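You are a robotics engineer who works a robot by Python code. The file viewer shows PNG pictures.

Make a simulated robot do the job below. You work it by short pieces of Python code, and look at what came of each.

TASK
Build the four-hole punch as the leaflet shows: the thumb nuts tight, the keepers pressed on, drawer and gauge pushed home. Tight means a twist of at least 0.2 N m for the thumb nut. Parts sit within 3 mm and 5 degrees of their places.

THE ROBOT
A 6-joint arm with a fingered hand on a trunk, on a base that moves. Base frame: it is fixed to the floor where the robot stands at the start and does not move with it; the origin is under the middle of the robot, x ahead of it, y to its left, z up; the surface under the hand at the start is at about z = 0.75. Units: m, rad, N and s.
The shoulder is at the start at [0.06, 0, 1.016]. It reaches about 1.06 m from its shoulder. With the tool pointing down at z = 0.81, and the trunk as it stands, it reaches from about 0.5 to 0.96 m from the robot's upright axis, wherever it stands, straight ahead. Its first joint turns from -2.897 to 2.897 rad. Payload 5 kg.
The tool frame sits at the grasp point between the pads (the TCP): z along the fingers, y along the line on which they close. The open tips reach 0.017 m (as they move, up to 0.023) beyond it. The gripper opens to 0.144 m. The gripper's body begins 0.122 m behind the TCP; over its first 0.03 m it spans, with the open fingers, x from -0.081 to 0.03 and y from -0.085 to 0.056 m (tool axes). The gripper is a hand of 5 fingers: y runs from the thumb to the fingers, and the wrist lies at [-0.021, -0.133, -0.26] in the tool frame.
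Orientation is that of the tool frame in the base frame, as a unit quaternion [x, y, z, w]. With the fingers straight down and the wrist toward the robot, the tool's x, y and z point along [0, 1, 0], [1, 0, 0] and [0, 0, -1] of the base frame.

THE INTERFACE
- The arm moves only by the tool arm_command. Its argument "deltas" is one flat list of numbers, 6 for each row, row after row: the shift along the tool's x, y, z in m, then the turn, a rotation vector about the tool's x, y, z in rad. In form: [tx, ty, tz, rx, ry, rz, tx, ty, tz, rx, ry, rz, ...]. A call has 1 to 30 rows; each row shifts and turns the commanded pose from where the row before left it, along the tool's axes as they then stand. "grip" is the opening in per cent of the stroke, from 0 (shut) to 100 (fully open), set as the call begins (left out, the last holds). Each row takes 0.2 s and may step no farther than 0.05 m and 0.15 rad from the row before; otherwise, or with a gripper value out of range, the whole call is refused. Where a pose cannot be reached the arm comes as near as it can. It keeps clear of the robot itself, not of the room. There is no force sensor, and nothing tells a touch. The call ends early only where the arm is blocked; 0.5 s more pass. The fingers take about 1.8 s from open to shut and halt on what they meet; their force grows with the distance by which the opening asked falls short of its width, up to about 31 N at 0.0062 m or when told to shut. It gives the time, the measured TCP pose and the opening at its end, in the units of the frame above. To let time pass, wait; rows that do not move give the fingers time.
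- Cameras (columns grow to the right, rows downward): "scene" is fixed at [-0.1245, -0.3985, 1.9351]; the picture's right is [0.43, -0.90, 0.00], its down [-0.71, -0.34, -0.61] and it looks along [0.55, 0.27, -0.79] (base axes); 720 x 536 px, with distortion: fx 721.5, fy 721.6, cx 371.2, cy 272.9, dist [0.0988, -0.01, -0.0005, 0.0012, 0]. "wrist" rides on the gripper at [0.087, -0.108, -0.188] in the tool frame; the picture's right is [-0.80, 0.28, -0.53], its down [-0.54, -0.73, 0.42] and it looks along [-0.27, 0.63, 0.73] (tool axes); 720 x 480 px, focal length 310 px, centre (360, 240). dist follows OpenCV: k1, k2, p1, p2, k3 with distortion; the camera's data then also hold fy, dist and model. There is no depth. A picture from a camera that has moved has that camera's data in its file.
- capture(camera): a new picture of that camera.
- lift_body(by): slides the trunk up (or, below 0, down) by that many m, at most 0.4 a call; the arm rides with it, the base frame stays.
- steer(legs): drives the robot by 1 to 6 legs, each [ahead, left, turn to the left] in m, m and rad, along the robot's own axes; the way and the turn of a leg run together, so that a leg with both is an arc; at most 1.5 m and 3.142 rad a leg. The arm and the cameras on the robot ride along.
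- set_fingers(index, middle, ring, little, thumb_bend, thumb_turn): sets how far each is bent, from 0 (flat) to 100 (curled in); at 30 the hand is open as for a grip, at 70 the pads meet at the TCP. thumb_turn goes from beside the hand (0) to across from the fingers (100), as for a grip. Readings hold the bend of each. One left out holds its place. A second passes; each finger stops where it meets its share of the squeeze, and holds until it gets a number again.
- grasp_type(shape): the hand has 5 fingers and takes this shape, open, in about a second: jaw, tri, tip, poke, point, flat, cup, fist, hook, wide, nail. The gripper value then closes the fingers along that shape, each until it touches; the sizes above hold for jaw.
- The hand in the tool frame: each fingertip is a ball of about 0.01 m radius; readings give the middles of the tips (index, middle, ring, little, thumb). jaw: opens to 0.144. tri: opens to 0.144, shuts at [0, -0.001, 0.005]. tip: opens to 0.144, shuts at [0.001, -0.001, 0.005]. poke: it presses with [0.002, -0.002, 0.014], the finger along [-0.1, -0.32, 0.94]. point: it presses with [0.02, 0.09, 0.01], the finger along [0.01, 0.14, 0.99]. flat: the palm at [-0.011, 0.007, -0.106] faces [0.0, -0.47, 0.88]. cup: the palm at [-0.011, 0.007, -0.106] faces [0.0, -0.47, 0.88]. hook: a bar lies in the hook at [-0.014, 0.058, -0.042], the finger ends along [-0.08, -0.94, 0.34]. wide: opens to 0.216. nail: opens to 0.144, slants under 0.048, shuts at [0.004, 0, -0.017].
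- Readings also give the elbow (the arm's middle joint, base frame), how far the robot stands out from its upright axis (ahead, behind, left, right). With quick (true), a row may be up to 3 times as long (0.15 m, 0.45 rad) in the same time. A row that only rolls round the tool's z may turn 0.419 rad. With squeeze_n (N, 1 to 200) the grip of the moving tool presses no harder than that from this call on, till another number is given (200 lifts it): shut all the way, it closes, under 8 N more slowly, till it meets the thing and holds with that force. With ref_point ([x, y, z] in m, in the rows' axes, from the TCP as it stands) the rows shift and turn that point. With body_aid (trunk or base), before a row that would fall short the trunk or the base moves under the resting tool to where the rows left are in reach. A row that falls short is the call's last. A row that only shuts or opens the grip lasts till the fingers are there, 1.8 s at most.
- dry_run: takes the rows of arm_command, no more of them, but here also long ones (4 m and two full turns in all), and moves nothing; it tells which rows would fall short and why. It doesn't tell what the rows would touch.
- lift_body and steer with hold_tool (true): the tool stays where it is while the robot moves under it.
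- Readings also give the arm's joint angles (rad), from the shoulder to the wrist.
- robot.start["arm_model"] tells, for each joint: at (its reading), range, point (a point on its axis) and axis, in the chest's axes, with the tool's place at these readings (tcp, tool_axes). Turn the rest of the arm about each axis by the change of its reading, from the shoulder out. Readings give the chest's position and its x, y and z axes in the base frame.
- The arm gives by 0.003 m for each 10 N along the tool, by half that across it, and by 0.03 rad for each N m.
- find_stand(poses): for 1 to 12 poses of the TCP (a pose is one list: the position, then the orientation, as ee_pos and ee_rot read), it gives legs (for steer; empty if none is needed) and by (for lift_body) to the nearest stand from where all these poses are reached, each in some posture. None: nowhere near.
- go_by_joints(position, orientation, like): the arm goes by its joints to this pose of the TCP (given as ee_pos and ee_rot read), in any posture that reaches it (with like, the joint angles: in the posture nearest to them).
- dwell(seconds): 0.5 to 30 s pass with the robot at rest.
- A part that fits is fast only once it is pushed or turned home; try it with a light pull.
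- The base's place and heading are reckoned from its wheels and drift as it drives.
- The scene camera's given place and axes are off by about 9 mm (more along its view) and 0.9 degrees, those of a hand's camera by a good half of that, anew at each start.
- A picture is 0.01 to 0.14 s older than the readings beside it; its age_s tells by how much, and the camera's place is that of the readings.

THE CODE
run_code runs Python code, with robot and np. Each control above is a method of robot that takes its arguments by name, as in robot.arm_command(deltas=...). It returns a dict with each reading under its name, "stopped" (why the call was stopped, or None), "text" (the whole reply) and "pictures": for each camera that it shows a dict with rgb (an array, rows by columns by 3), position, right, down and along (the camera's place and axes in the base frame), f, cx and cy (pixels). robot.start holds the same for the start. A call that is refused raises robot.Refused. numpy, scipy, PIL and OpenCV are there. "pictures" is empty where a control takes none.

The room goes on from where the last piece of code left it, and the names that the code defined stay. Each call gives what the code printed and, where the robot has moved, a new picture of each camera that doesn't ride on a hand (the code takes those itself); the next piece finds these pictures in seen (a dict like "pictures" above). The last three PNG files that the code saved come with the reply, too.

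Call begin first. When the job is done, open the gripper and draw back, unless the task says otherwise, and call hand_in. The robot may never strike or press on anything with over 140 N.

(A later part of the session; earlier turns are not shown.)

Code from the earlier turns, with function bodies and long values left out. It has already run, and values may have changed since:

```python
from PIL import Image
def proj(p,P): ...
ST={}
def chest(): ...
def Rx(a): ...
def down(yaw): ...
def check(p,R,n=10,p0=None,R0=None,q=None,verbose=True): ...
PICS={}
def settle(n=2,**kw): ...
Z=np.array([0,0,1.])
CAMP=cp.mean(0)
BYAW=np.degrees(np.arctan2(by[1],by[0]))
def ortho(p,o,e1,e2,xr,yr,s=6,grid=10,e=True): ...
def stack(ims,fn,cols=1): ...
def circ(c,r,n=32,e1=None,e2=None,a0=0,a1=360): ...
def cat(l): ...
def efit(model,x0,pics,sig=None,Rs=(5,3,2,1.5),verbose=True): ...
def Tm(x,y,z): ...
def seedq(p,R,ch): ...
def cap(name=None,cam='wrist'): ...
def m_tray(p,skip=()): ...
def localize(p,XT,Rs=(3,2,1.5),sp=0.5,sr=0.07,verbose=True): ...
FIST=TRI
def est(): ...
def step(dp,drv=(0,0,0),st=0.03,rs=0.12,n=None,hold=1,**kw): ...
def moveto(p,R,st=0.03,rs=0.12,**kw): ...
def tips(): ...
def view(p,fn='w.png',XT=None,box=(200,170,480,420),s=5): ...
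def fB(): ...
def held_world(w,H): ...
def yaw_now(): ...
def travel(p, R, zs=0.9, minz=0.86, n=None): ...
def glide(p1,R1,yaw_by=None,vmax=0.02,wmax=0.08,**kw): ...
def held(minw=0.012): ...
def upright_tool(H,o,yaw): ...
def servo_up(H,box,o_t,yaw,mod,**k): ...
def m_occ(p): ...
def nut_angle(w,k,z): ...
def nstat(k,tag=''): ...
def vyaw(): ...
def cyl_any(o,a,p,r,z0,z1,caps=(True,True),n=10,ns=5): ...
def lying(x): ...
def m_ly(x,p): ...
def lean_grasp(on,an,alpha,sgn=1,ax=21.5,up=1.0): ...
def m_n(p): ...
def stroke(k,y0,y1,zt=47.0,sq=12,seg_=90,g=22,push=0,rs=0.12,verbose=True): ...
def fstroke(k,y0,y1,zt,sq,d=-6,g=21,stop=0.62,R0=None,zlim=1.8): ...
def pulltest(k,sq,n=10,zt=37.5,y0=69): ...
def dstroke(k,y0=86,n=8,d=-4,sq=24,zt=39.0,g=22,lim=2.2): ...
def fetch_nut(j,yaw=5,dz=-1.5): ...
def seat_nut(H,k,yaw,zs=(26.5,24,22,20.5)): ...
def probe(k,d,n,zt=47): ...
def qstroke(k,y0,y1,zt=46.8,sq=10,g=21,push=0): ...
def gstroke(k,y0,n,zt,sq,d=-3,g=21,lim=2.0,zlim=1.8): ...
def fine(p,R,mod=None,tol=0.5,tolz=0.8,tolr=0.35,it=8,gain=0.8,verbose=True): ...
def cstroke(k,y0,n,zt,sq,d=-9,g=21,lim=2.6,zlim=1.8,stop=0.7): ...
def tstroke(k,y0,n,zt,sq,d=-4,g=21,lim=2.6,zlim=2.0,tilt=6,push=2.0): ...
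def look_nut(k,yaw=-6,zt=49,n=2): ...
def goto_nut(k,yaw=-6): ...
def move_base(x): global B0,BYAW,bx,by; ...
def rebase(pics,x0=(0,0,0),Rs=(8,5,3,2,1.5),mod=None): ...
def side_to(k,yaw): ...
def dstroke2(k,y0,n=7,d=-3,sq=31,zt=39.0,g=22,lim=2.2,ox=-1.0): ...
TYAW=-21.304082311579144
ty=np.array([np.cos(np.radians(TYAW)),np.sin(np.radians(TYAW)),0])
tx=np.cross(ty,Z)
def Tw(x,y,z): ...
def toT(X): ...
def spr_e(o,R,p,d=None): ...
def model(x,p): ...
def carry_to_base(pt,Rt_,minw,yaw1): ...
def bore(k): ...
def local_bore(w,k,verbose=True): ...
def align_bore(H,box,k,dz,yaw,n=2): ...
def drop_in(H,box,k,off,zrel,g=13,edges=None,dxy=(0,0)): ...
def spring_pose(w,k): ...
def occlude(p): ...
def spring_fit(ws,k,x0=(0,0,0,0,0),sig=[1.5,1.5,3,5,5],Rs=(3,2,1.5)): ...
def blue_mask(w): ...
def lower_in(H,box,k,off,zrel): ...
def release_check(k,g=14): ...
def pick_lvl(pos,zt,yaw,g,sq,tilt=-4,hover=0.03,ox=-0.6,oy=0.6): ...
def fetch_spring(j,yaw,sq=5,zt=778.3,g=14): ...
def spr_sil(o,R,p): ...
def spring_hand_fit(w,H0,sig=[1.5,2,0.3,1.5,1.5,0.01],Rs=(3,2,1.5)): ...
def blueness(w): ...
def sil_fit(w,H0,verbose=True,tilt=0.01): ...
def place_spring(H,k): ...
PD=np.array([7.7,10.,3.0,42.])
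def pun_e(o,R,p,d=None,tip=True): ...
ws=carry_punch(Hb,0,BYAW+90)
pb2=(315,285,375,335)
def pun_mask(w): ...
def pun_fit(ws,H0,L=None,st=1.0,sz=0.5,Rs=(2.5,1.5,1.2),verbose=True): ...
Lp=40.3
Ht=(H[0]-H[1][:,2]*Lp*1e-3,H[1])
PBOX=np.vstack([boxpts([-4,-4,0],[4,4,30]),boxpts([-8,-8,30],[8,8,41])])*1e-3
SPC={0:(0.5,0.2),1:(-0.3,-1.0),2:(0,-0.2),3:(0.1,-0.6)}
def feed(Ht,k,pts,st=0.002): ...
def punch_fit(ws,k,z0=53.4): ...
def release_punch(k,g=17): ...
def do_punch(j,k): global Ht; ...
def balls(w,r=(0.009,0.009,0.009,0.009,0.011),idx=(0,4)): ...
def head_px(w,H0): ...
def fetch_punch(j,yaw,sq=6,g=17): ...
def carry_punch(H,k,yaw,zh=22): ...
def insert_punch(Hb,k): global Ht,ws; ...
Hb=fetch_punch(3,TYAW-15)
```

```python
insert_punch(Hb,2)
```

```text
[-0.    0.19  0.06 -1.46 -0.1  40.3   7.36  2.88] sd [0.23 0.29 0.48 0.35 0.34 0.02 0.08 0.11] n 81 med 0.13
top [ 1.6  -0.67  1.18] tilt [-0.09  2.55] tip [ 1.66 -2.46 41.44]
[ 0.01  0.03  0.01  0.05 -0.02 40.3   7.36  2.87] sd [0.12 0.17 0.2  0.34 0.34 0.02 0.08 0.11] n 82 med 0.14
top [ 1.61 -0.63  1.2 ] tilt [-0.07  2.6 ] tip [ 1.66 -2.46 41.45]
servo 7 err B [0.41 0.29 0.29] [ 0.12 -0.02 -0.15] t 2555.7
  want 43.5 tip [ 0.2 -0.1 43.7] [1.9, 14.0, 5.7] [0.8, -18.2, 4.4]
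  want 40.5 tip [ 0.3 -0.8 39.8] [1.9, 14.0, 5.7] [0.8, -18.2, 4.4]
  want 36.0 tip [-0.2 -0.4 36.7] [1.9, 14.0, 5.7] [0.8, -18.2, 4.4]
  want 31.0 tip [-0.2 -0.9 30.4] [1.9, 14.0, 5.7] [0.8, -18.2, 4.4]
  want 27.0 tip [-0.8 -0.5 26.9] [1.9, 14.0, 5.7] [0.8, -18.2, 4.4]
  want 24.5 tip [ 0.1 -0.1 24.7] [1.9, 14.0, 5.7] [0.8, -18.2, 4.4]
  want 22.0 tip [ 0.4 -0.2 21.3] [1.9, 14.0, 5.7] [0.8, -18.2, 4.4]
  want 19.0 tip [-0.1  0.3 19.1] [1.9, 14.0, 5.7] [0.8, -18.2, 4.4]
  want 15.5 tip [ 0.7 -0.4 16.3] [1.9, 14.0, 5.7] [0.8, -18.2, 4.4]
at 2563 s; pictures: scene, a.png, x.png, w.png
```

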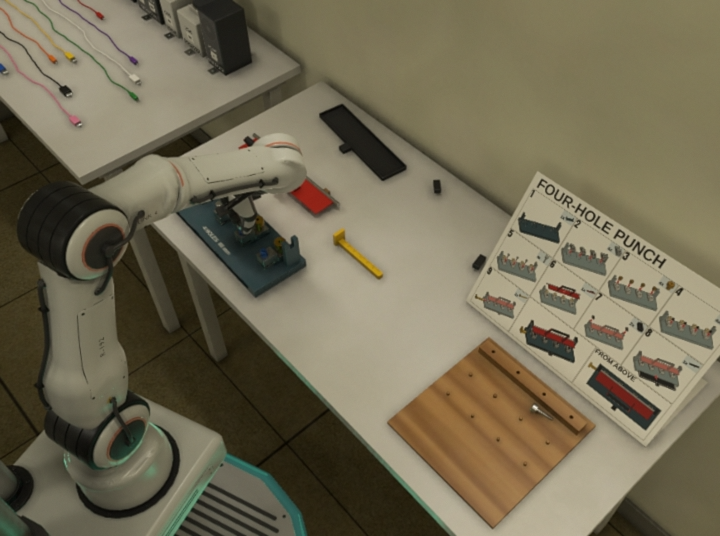

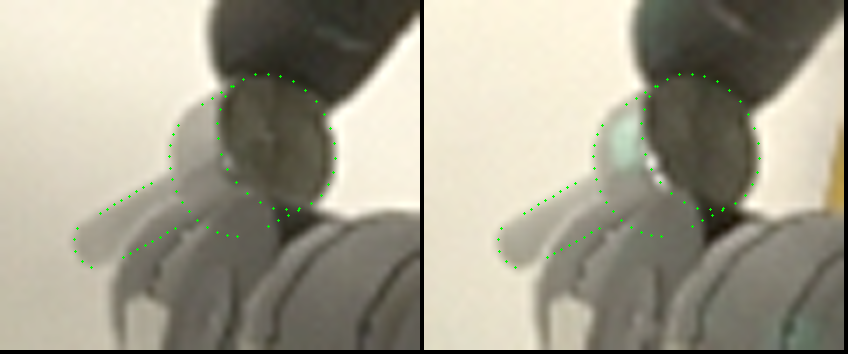

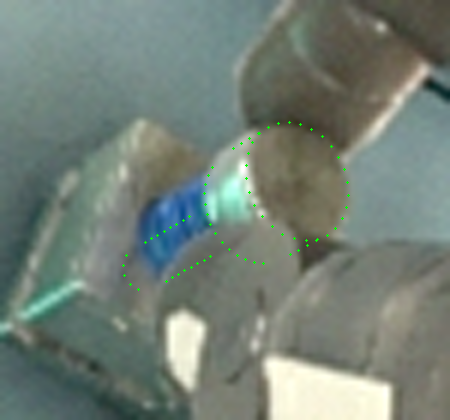

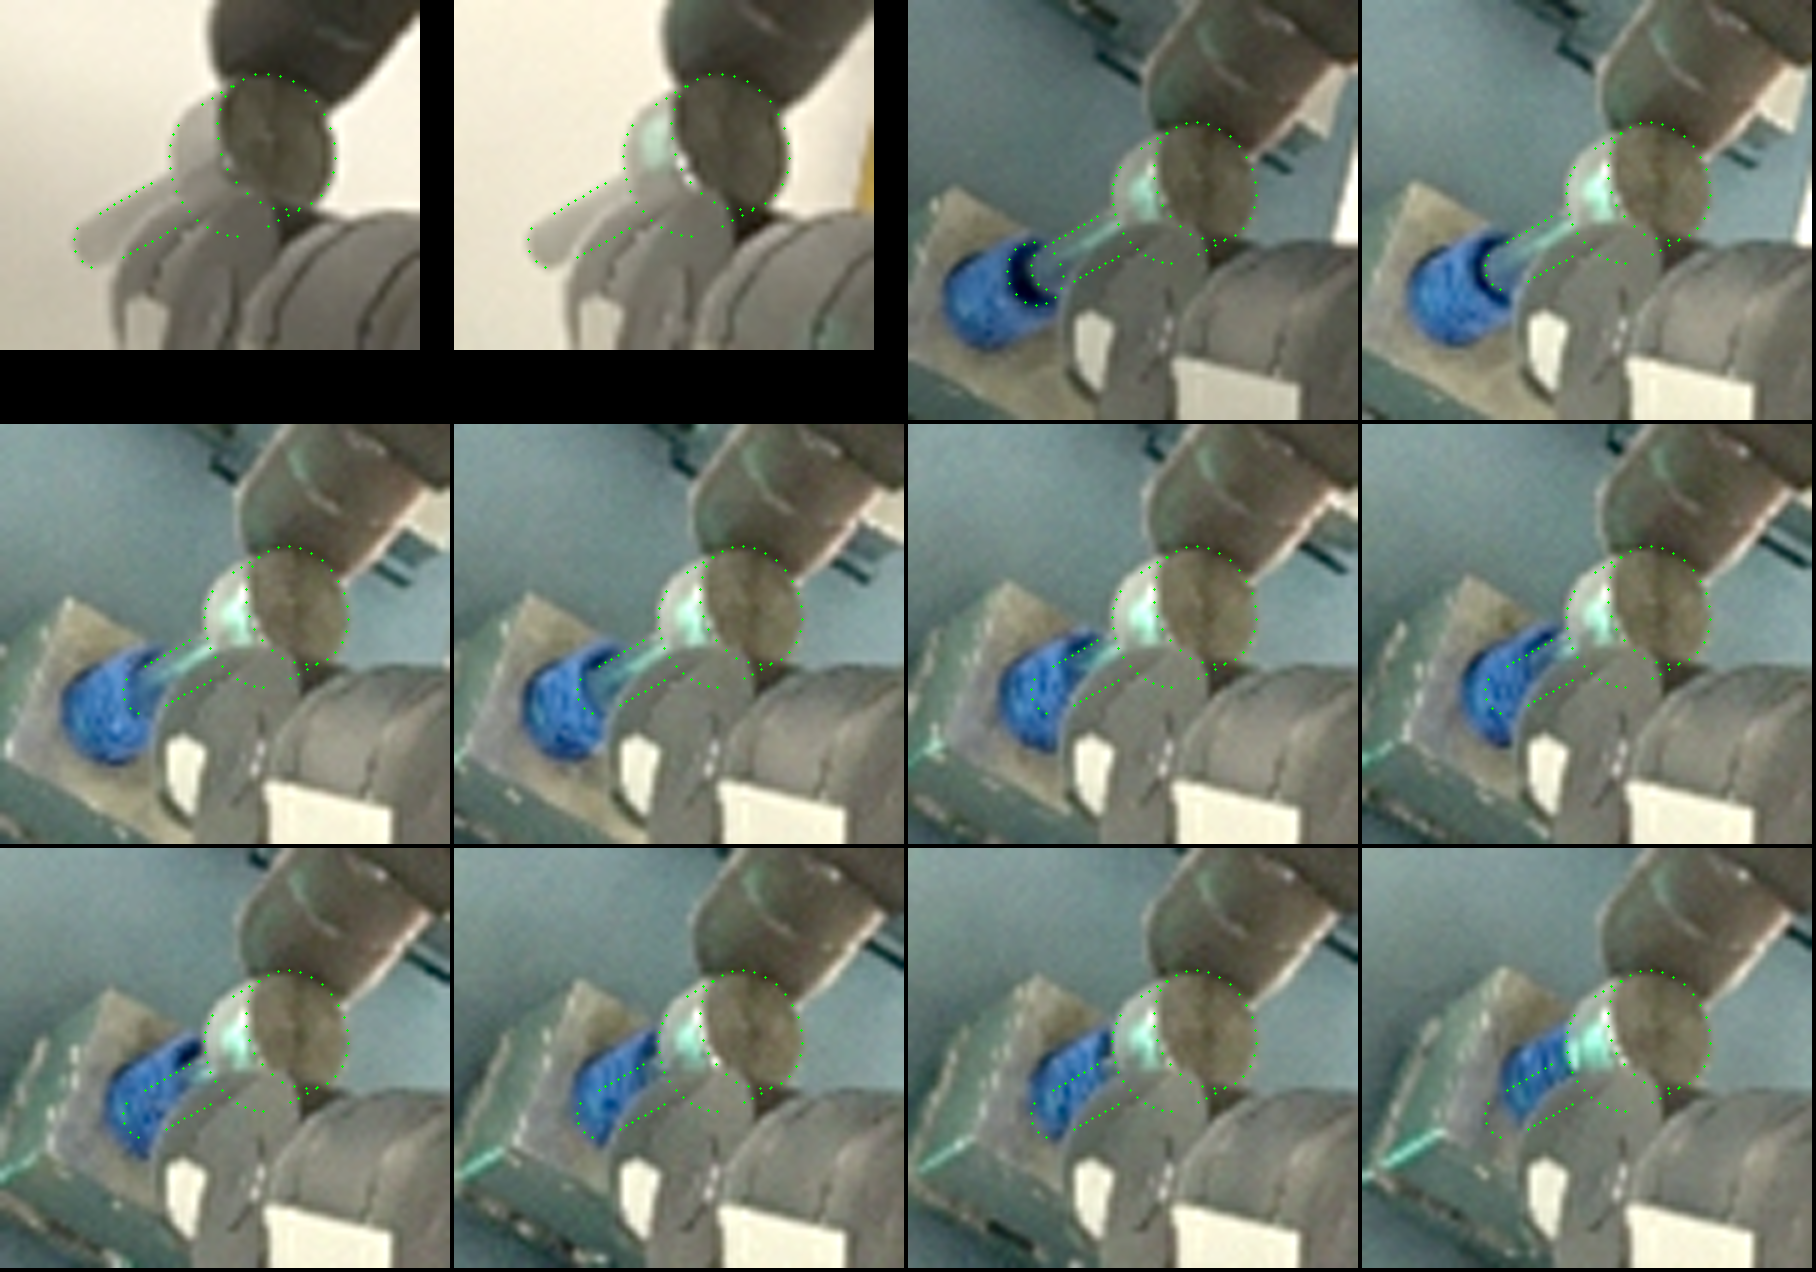

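```python
release_punch(2)
def ly_pose(x):
    a=(np.cos(np.radians(x[3]))*tx+np.sin(np.radians(x[3]))*ty)*np.cos(np.radians(x[4]))+Z*np.sin(np.radians(x[4]));return Tm(*x[:3]),a
def ly_model(x,p):
    o,a=ly_pose(x)   # o = top centre, a = axis from tip to head
    return cat(cyl_any(o,a,p,PD[0],-10,0,n=12,ns=5)+cyl_any(o,a,p,PD[2],-x[5],-13,caps=(True,False),n=6,ns=10))
def ly_fit(ws,x0,Rs=(4,3,2,1.5),sig=[3,3,1.5,8,4,1.5]):
    x=efit(ly_model,x0,ws,sig=sig,Rs=Rs);o,a=ly_pose(x);ims=[]
    for w in ws:
        c=proj(w,(o-a*0.018)[None])[0].astype(int);ims.append(view(w,'x.png',XT=ly_model(x,w),box=(c[0]-40,c[1]-35,c[0]+40,c[1]+35),s=7))
    print('tip',np.round(toT(o-a*x[5]*1e-3),1));stack(ims,'a.png',3);return x
XL=ly_fit([PICS[n] for n in('p1','p2','p3')],[15,98,766.7,192,8.5,40.3])
```

```text
[ 1.86 -0.42  0.54 -0.82  2.33] sd [0.08 0.1  0.23 0.75 0.82] n 100 med 0.23
[ 13.71  95.7  768.38 197.89   9.48  42.07] sd [0.11 0.17 0.33 0.43 0.88 0.4 ] n 171 med 0.39
tip [ 53.2 108.4 761.5]
at 2572 s; pictures: scene, w.png, x.png, a.png
```

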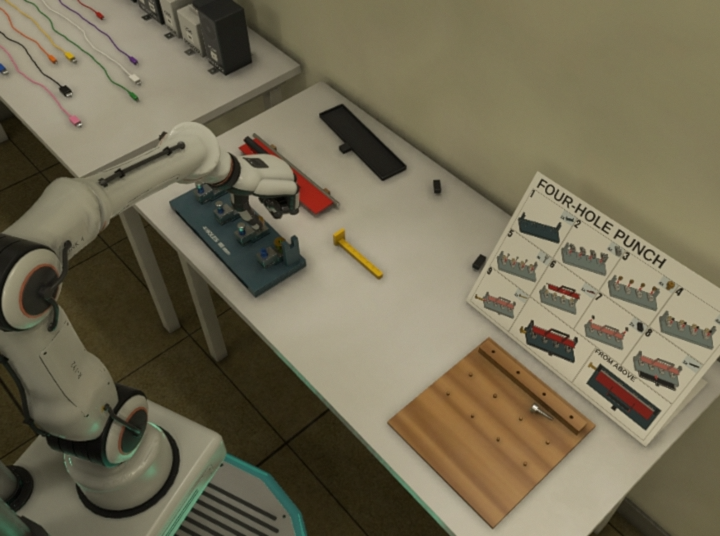

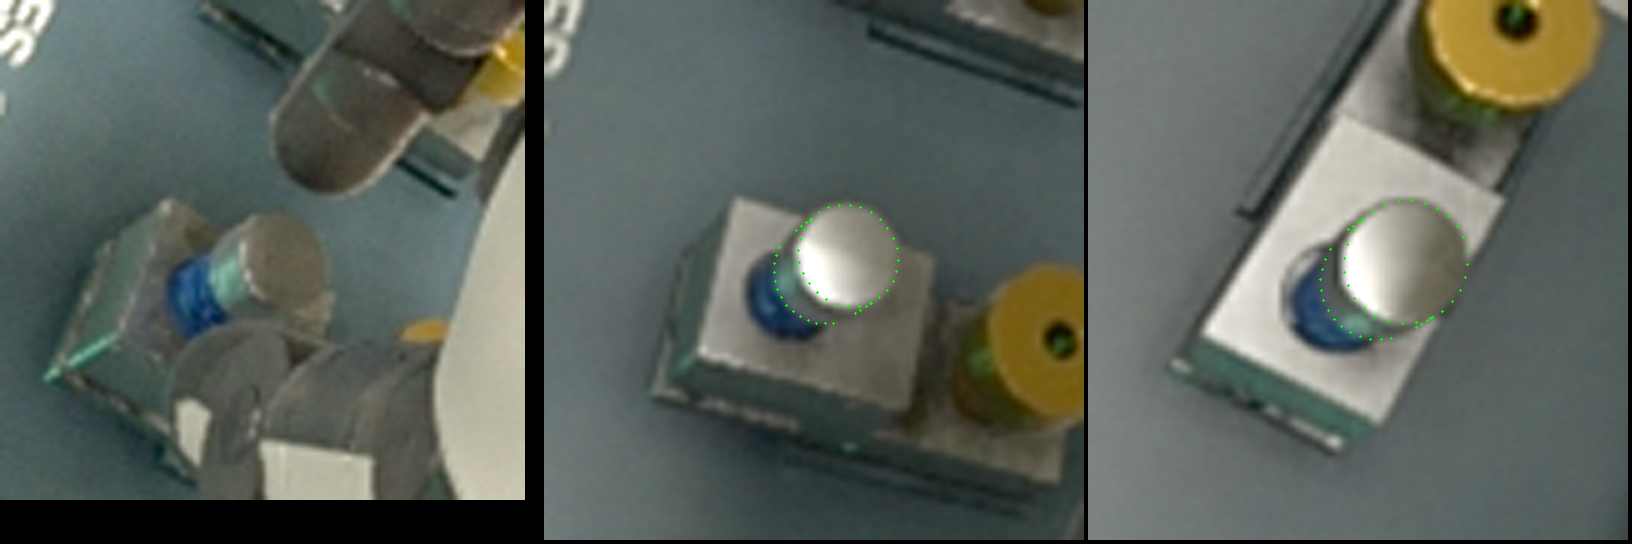

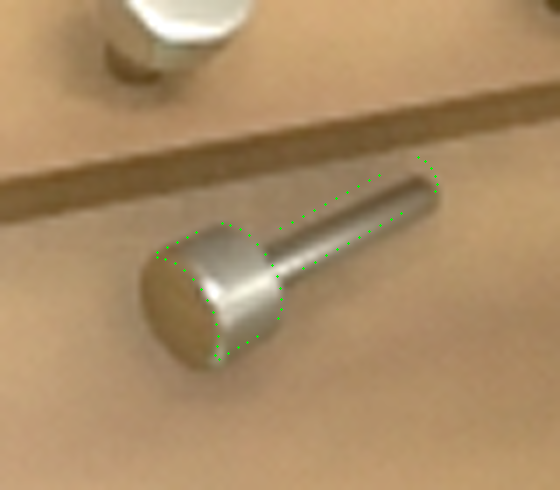

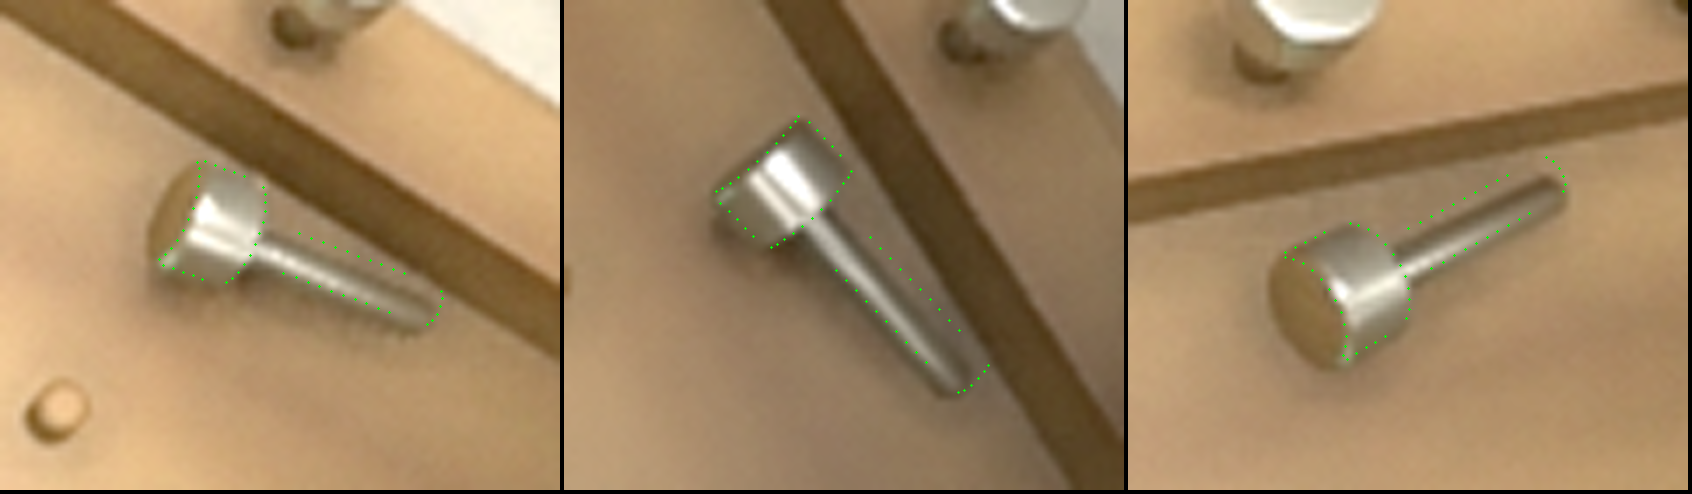

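```python
settle(1,grip=32)
travel(Tm(50,70,830),down(TYAW),zs=0.885);moveto(Tm(50,70,825),down(TYAW));w1=cap('p1');localize(w1,m_tray(w1))
def ly_model(x,p):
    o,a=ly_pose(x);L=cyl_any(o,a,p,PD[0],-10,0,caps=(True,False),n=12,ns=5)+cyl_any(o,a,p,PD[2],-x[5],-13,caps=(True,False),n=6,ns=10)
    e1=np.cross(a,Z);e1/=np.linalg.norm(e1);L.append(circ(o,PD[0]*1e-3,24,e1,np.cross(a,e1)))
    return cat(L)
XL=ly_fit([PICS[n] for n in('p1','p2','p3')],[14,96,767.2,194.5,8.5,41.5],Rs=(2,1.5,1.2),sig=[2,2,0.5,1.5,1,1]);print(tips())
```

```text
travel n 17 ikerr 0.0000 dq 0.19 minq5 0.60 leaf 0.118 [-4.   1.7 -5. ]
[-1.8  -0.59 -0.04 -0.02  0.08  0.04] sd [0.2  0.14 0.19 0.06 0.06 0.05] n 56 med 0.06
[ 14.37  96.17 767.35 193.86   8.93  40.29] sd [0.06 0.11 0.2  0.24 0.41 0.21] n 198 med 0.26
tip [ 53.  105.7 761.1]
[[0.9, 33.1, 5.9], [-12.6, -4.8, -66.7], [-0.1, -35.0, 3.7]]
at 2579 s; pictures: scene, x.png, a.png
```

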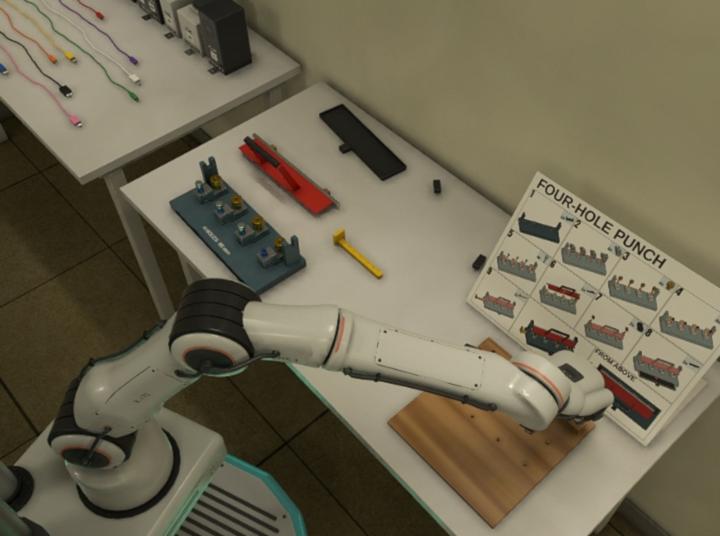

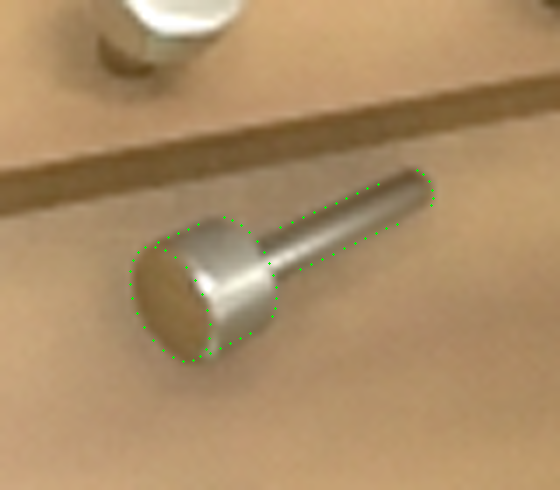

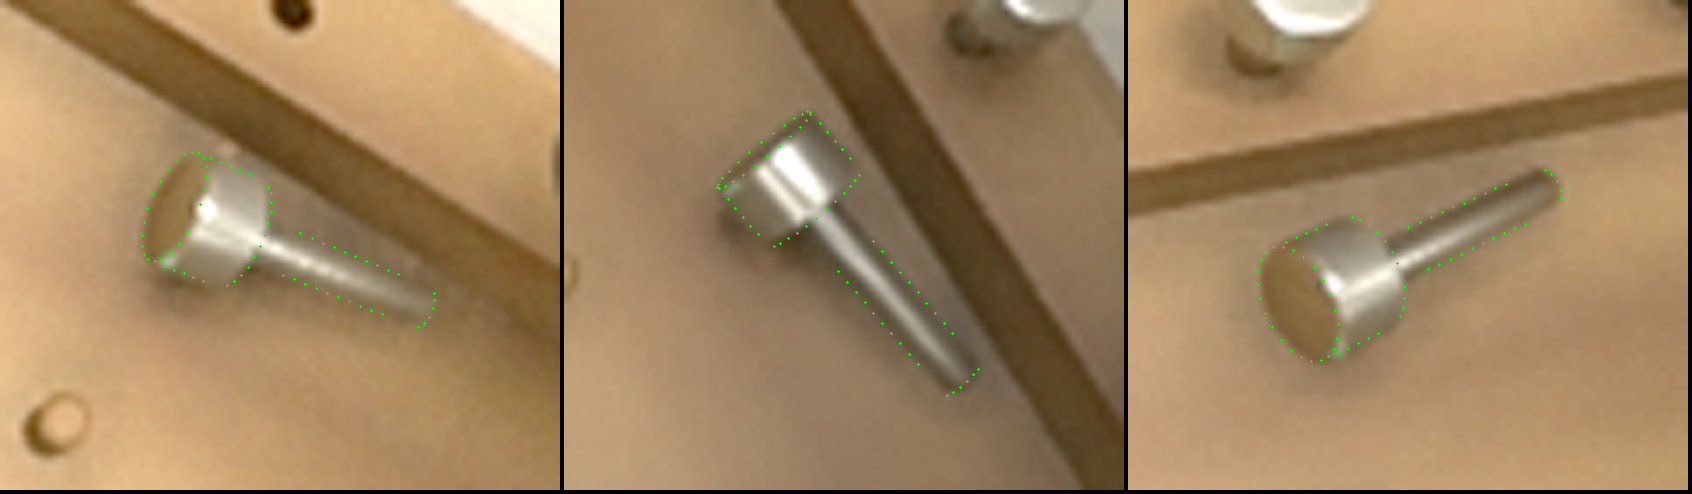

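```python
o,a=ly_pose(XL);hc=o-a*0.005;nf=np.cross(Z,a*[1,1,0]);nf/=np.linalg.norm(nf);print(toT(hc),nf@tx,nf@ty)
Rs_=down(TYAW+14);ic=np.array([1.3,33.1,5.9])*1e-3
def idx_at(s,z): return np.r_[(hc+nf*s*1e-3)[:2],z*1e-3]-Rs_@ic
def tray_view(w): return ortho(w,Tm(0,0,765),tx,ty,(-10,80),(50,125),s=5)
glide(idx_at(-6,800),Rs_);fine(idx_at(-6,792),Rs_,m_tray,tol=0.7,it=4)
ims=[tray_view(PICS['cur'])]
def sweep(z,L=16):
    fine(idx_at(-6,z+2),Rs_,m_tray,tol=0.7,tolz=0.5,it=4);step([0,0,-0.002]);w=cap('cur');localize(w,m_tray(w),verbose=False);print('idx',np.round(toT(w['Pt']+w['Rt']@ic),1))
    step(nf*L*1e-3,st=0.0012);step([0,0,0.006],st=0.003);step(-nf*L*1e-3,st=0.006,hold=3);w=cap('cur');localize(w,m_tray(w),verbose=False);return tray_view(w)
ims.append(sweep(784.6));ims.append(sweep(783.4));stack(ims,'w.png',3)
```

```text
[ 19.17    97.356  766.5765] 0.2395602936194777 -0.9708814890196175
fine 3 err [-0.23  0.05  0.3 ] [ 0.09  0.16 -0.3 ] vis-est [-2.  -0.5  0.3] t 2582.1
fine 3 err [-0.32  0.19  0.87] [ 0.31 -0.19  0.3 ] vis-est [-1.7 -0.9 -0.2] t 2583.9
idx [ 17.3 102.5 785.1]
fine 3 err [0.21 0.13 0.41] [-0.15  0.12  0.27] vis-est [-1.3  0.  -0.3] t 2591.6
idx [ 17.5 103.2 783.4]
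at 2597 s; pictures: scene, w.png
```

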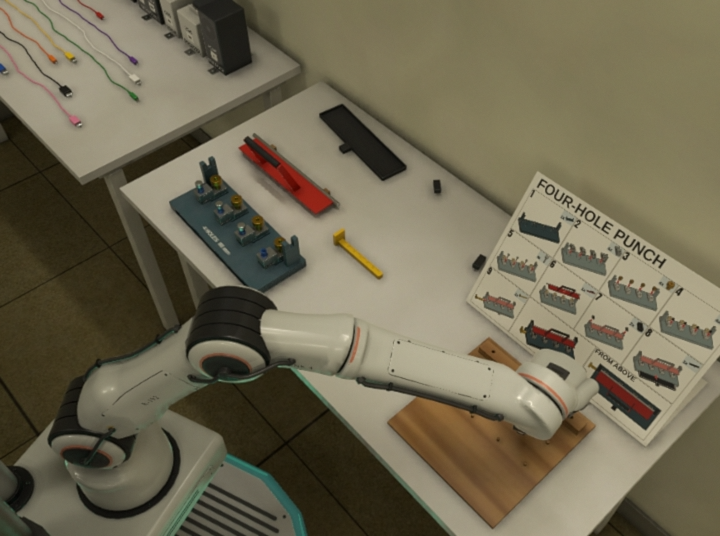

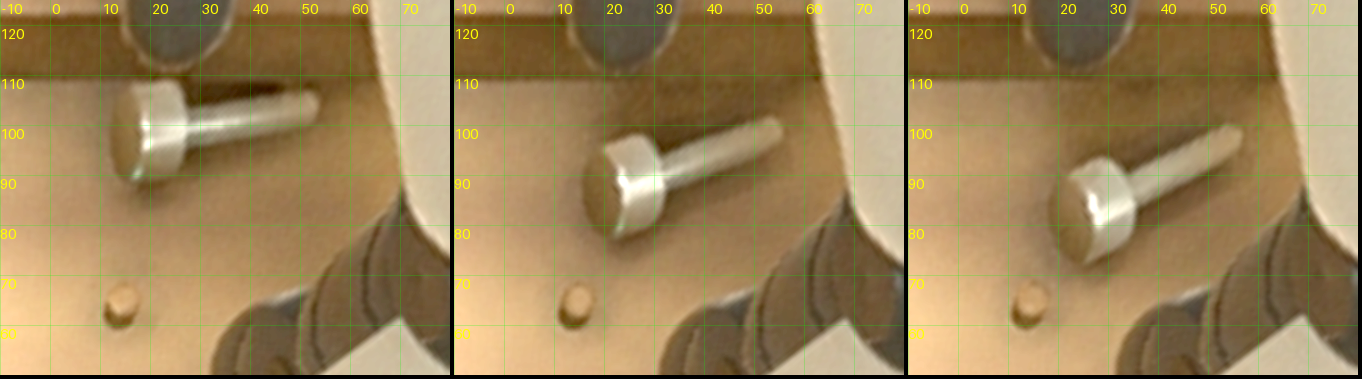

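```python
step([0,0,0.03]);settle(1,grip=17);ps=[]
for pos,yw in(((70,45,820),TYAW),((75,85,825),TYAW+28),((65,40,825),TYAW-45)):
    glide(Tm(*pos),down(yw),wmax=0.12);w=cap();localize(w,m_tray(w),verbose=False);ps.append(w)
XL=ly_fit(ps,[22.5,80.5,767.3,212,8.9,40.3],Rs=(3,2,1.5,1.2),sig=[3,3,0.5,5,0.5,0.3])
o,a=ly_pose(XL);hc=o-a*0.005;print(toT(hc))
def pun_grasp(alpha,h=12.8,tilt=-2.0):
    ah=a*[1,1,0];ah/=np.linalg.norm(ah);z=-(Z*np.cos(np.radians(alpha))+ah*np.sin(np.radians(alpha)));y=np.cross(ah,Z)
    R=np.stack([np.cross(y,z),y,z],1)@Rx(tilt);c=np.r_[hc[:2],(757.8+h)*1e-3];return c-R@np.array([0.001,-0.0008,0.005]),R
for al in (40,45,50):
    pg,Rg=pun_grasp(al);X=toT(pg+FIST@Rg.T);cam=toT(pg+Rg@CAMP)
    print(al,seedq(pg,Rg,chest()),'cam',np.round(cam),'x along a',Rg[:,0]@a,'low',np.round(X[X[:,2].argsort()[:3]]))
print(np.round(FIST*1e3))
```

```text
[ 21.52  79.39 767.25 210.29   8.73  40.15] sd [0.06 0.11 0.19 0.22 0.31 0.17] n 206 med 0.28
tip [ 55.8  99.4 761.2]
[ 25.7881  81.8835 766.4946]
40 (array([ 1.1218,  0.4135,  0.    ,  1.8746,  1.4013,  0.5495, -2.9957]), np.float64(1.8121035271159829e-09)) cam [ -79. -110.  861.] x along a 0.6595491687368193 low [[ 39.  39. 745.]
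 [ -8. 116. 747.]
 [ 73.  59. 777.]]
45 (array([ 1.1037,  0.4009,  0.    ,  1.875 ,  1.4136,  0.5025, -3.002 ]), np.float64(0.020617990285065266)) cam [ -86. -114.  845.] x along a 0.5915277754569442 low [[ 41.  40. 744.]
 [ -6. 117. 746.]
 [ 14.  22. 777.]]
50 (array([ 1.0857,  0.3896,  0.    ,  1.8731,  1.4174,  0.4567, -3.002 ]), np.float64(0.041721314094320894)) cam [ -90. -117.  827.] x along a 0.5190044986316054 low [[ 43.  42. 744.]
 [ -4. 118. 746.]
 [ 13.  22. 774.]]
[[ -25.  -45.  -30.]
 [ -25.  -45.   17.]
 [ -25.   45.  -30.]
 [ -25.   45.   17.]
 [  25.  -45.  -30.]
 [  25.  -45.   17.]
 [  25.   45.  -30.]
 [  25.   45.   17.]
 [ -82.  -94. -184.]
 [ -82.  -94.  -45.]
 [ -82.   80. -184.]
 [ -82.   80.  -45.]
 [  34.  -94. -184.]
 [  34.  -94.  -45.]
 [  34.   80. -184.]
 [  34.   80.  -45.]
 [  58. -139. -219.]
 [  58. -139. -159.]
 [  58.  -79. -219.]
 [  58.  -79. -159.]
 [ 118. -139. -219.]
 [ 118. -139. -159.]
 [ 118.  -79. -219.]
 [ 118.  -79. -159.]
 [ -71. -183. -310.]
 [ -71. -183. -210.]
 [ -71.  -83. -310.]
 [ -71.  -83. -210.]
 [  29. -183. -310.]
 [  29. -183. -210.]
 [  29.  -83. -310.]
 [  29.  -83. -210.]]
at 2607 s; pictures: scene, x.png, a.png
```

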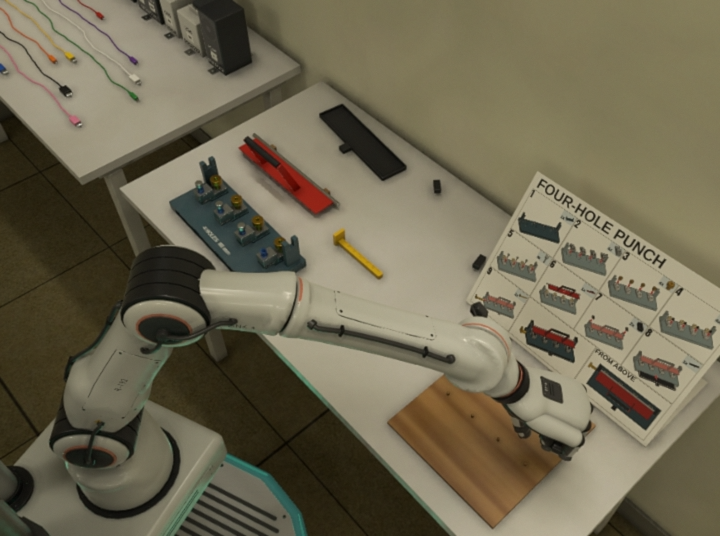

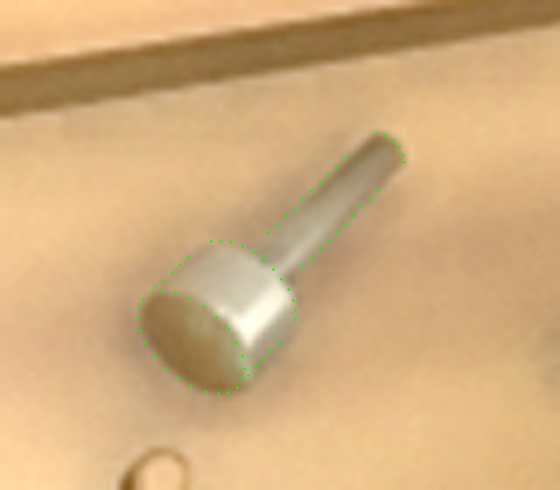

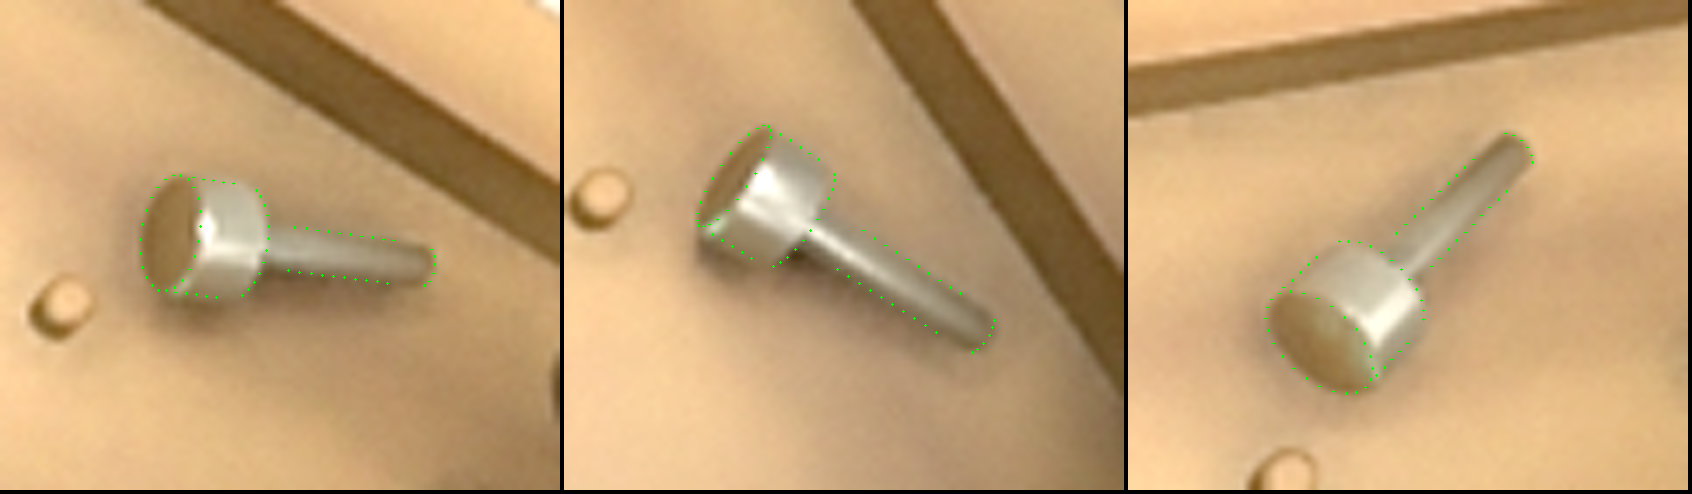

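```python
for al in (20,25,30,33,36):
    pg,Rg=pun_grasp(al)
    print(al,np.round(seedq(pg,Rg,chest())[0],2),np.round(seedq(pg+[0,0,0.05],Rg,chest())[0],2))
pg,Rg=pun_grasp(30);check(pg+[0,0,0.04],Rg,n=30,p0=est()[0],R0=est()[1]);print(ST['joint angles'])
```

```text
20 [ 1.16  0.55  0.    1.55  0.68  0.88 -2.27] [ 1.16  0.5   0.    1.51  0.58  0.95 -2.19]
25 [ 1.15  0.51  0.    1.64  0.81  0.77 -2.39] [ 1.15  0.45  0.    1.6   0.69  0.84 -2.28]
30 [ 1.14  0.47  0.    1.73  0.97  0.68 -2.54] [ 1.14  0.4   0.    1.69  0.82  0.73 -2.4 ]
33 [ 1.14  0.45  0.    1.77  1.08  0.63 -2.65] [ 1.14  0.38  0.    1.74  0.91  0.68 -2.49]
36 [ 1.13  0.43  0.    1.82  1.21  0.59 -2.79] [ 1.13  0.36  0.    1.78  1.02  0.62 -2.59]
maxerr 0.0000 maxstep 0.11 min|q5| 0.40 [ 1.1426  0.415   0.      1.6949  0.8479  0.7213 -2.4224]
[1.089, 0.396, 0.0, 1.623, -0.227, 0.55, -0.007]
at 2607 s; pictures: none, as the robot has not moved
```

```python
pg,Rg=pun_grasp(33)
glide(pg+[0,0,0.045],Rg,wmax=0.08);fine(pg+[0,0,0.025],Rg,m_tray,tol=0.7,it=5)
ims=[view(PICS['cur'],'x.png',XT=cat([ly_model(XL,PICS['cur']),balls(PICS['cur'])]),box=(295,250,405,360),s=5)]
step([0,0,-0.021],st=0.005);fine(pg+[0,0,0.004],Rg,m_tray,tol=0.4,tolz=0.6,it=6)
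w=PICS['cur'];ims.append(view(w,'x.png',XT=cat([ly_model(XL,w),balls(w)]),box=(295,250,405,360),s=5));stack(ims,'w.png',2)
print([np.round(toT(w['Pt']+w['Rt']@np.array(ST['fingertips'][i])),1) for i in(0,4)]);view(w,'a.png',XT=m_tray(w),box=(100,100,560,480),s=2);
```

```text
fine 3 err [-0.29 -0.23 -0.19] [ 0.01  0.08 -0.12] vis-est [-1.8 -0.9  1. ] t 2614.1
fine 4 err [0.24 0.14 0.07] [ 0.13  0.22 -0.13] vis-est [-2.2 -0.7  0.1] t 2617.5
[array([ 14.3, 101.2, 774. ]), array([ 38.5,  63.4, 775.2])]
at 2618 s; pictures: scene, x.png, w.png, a.png
```

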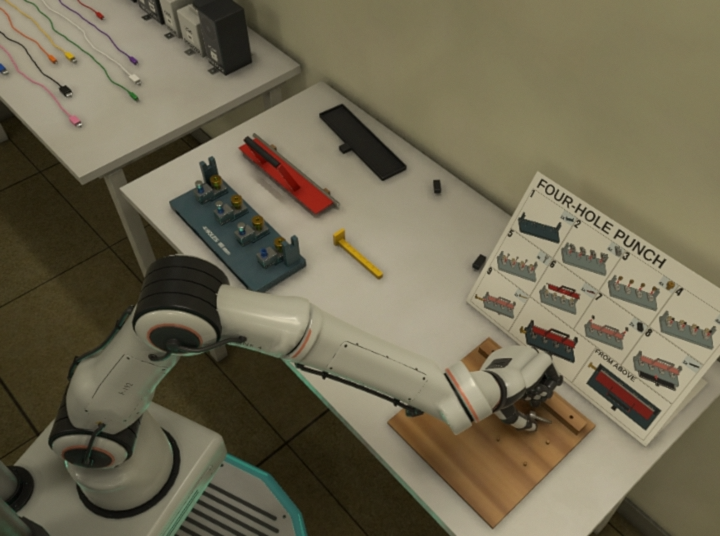

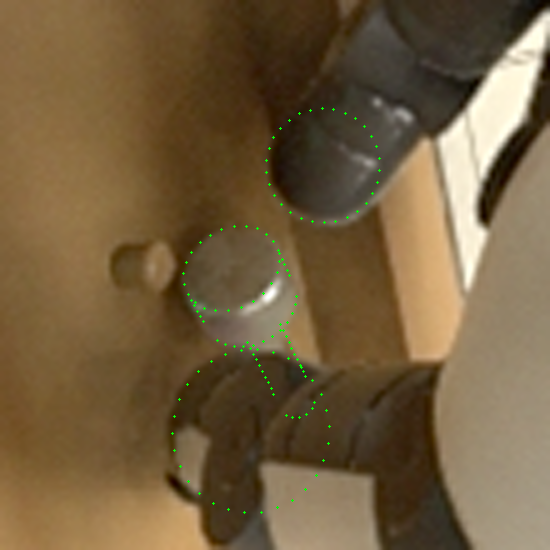

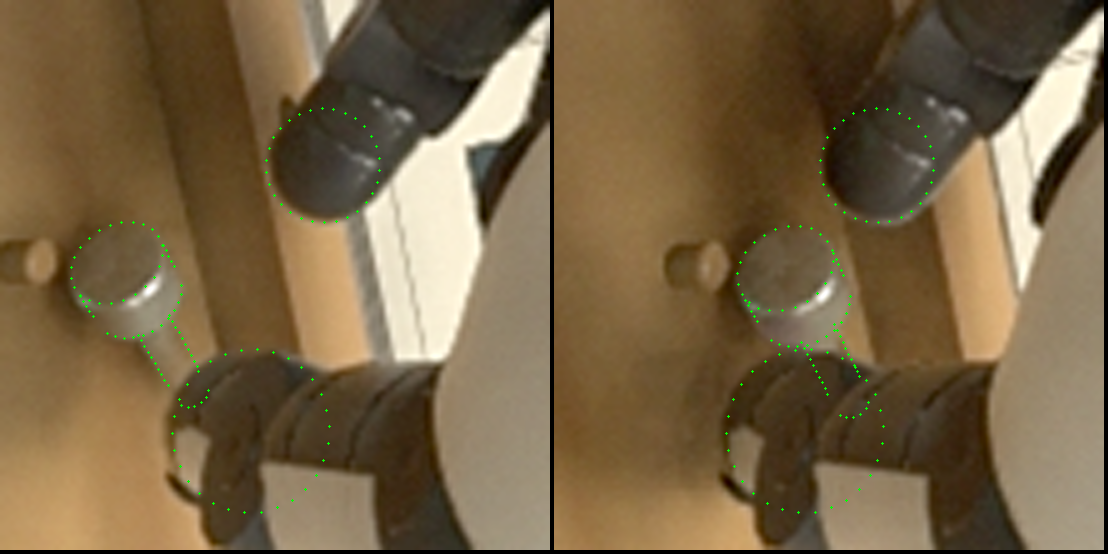

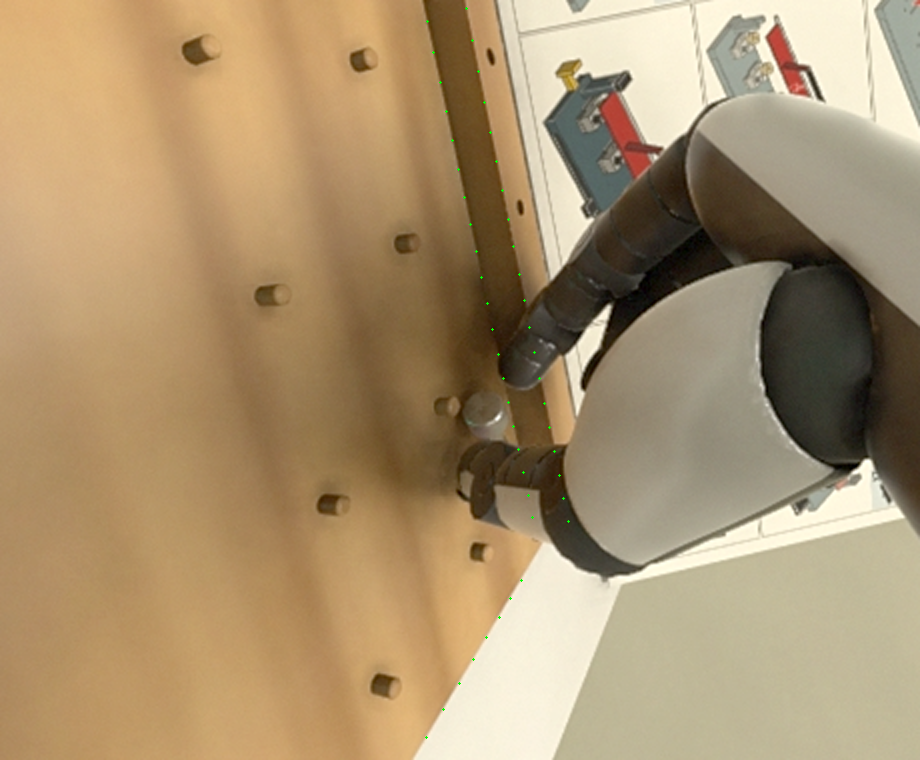

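```python
def fz():
    w=cap('cur');localize(w,m_tray(w),verbose=False);return [np.round(toT(w['Pt']+w['Rt']@np.array(ST['fingertips'][i])),1) for i in(0,4)]
for i in range(7):
    step([0,0,-0.001]);print(i,fz(),np.round(est()[0][2]*1e3,1))
```

```text
0 [array([ 14.4, 100.5, 773.8]), array([ 38.5,  62.7, 774.9])] 778.8
1 [array([ 14.4, 100.6, 772.6]), array([ 38.5,  62.8, 773.8])] 777.8
2 [array([ 13.8, 101.1, 771.5]), array([ 38. ,  63.3, 772.7])] 776.8
3 [array([ 14.4, 101.5, 770.9]), array([ 37.3,  63.6, 772.4])] 776.0
4 [array([ 14.2, 101.1, 770.7]), array([ 38.3,  64.3, 772.6])] 775.7
5 [array([ 13.6, 102. , 769.6]), array([ 37.7,  65.3, 771.5])] 774.9
6 [array([ 15.5, 102. , 771. ]), array([ 38.7,  64.3, 772. ])] 775.0
at 2622 s; pictures: scene
```

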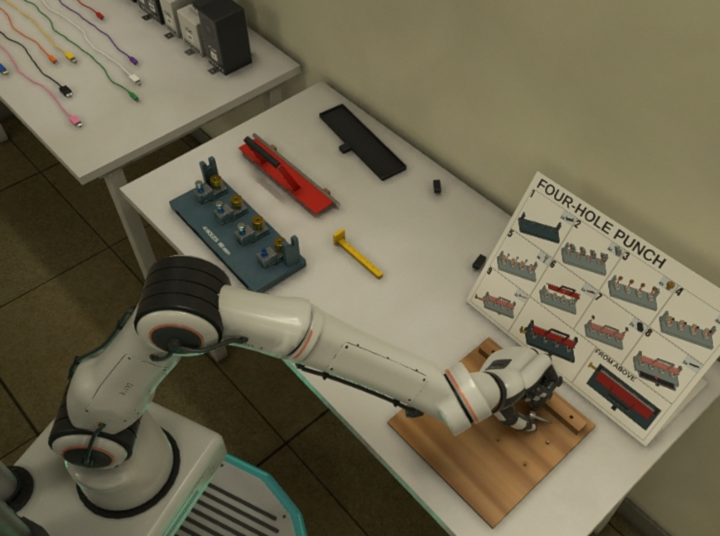

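```python
step([0,0,0.0035]);print(fz())
R=est()[1];ax=R[:,0]*[1,1,0];ax/=np.linalg.norm(ax)
step([0,0,-0.0011],ax*np.radians(2.5));f=fz();print(f)
mid=(f[0]+f[1])/2;d=toT(hc)-mid;ah=np.array([a@tx,a@ty]);ah/=np.linalg.norm(ah);print('along',d[:2]@ah,'across',d[:2]@[-ah[1],ah[0]])
```

```text
[array([ 16.7,  95.4, 772.6]), array([ 34.7,  66.2, 773.3])]
[array([ 14.7, 101.8, 771.8]), array([ 37.5,  61.9, 772.5])]
along 0.25244973044759966 across -0.1862170982090846
at 2624 s; pictures: scene
```

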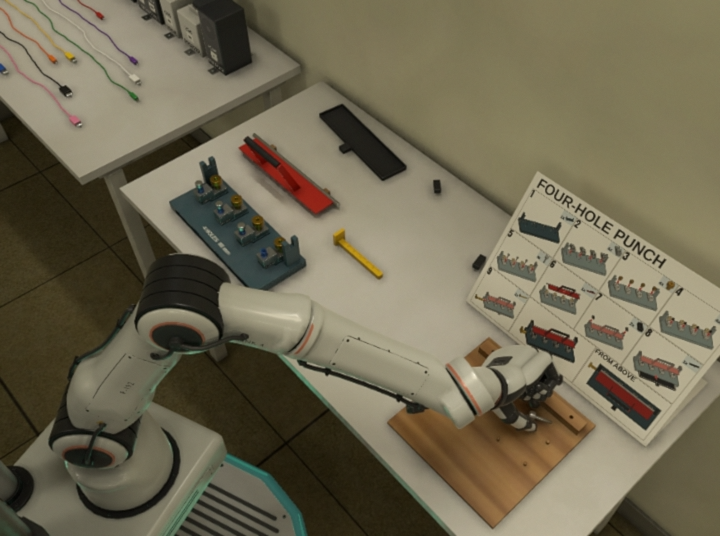

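```python
settle(2);print(fz(),tips(),ST['gripper_width']);w=PICS['cur'];print(np.degrees(np.arcsin(w['Rt'][2,1])))
view(w,'w.png',XT=cat([ly_model(XL,w),balls(w)]),box=(295,250,405,360),s=7);
for n in ('nail20','nail8'): Image.fromarray(view(PICS[n],'x.png',box=(290,220,440,380),s=5)).save(n+'.png')
```

```text
[array([ 15.6, 101.7, 770.4]), array([ 38. ,  61.7, 772.6])] [[-0.1, 21.9, 6.3], [-11.7, -4.5, -67.2], [0.3, -23.9, 4.0]] 0.0248
-0.514773966807683
at 2625 s; pictures: scene, nail20.png, x.png, nail8.png
```

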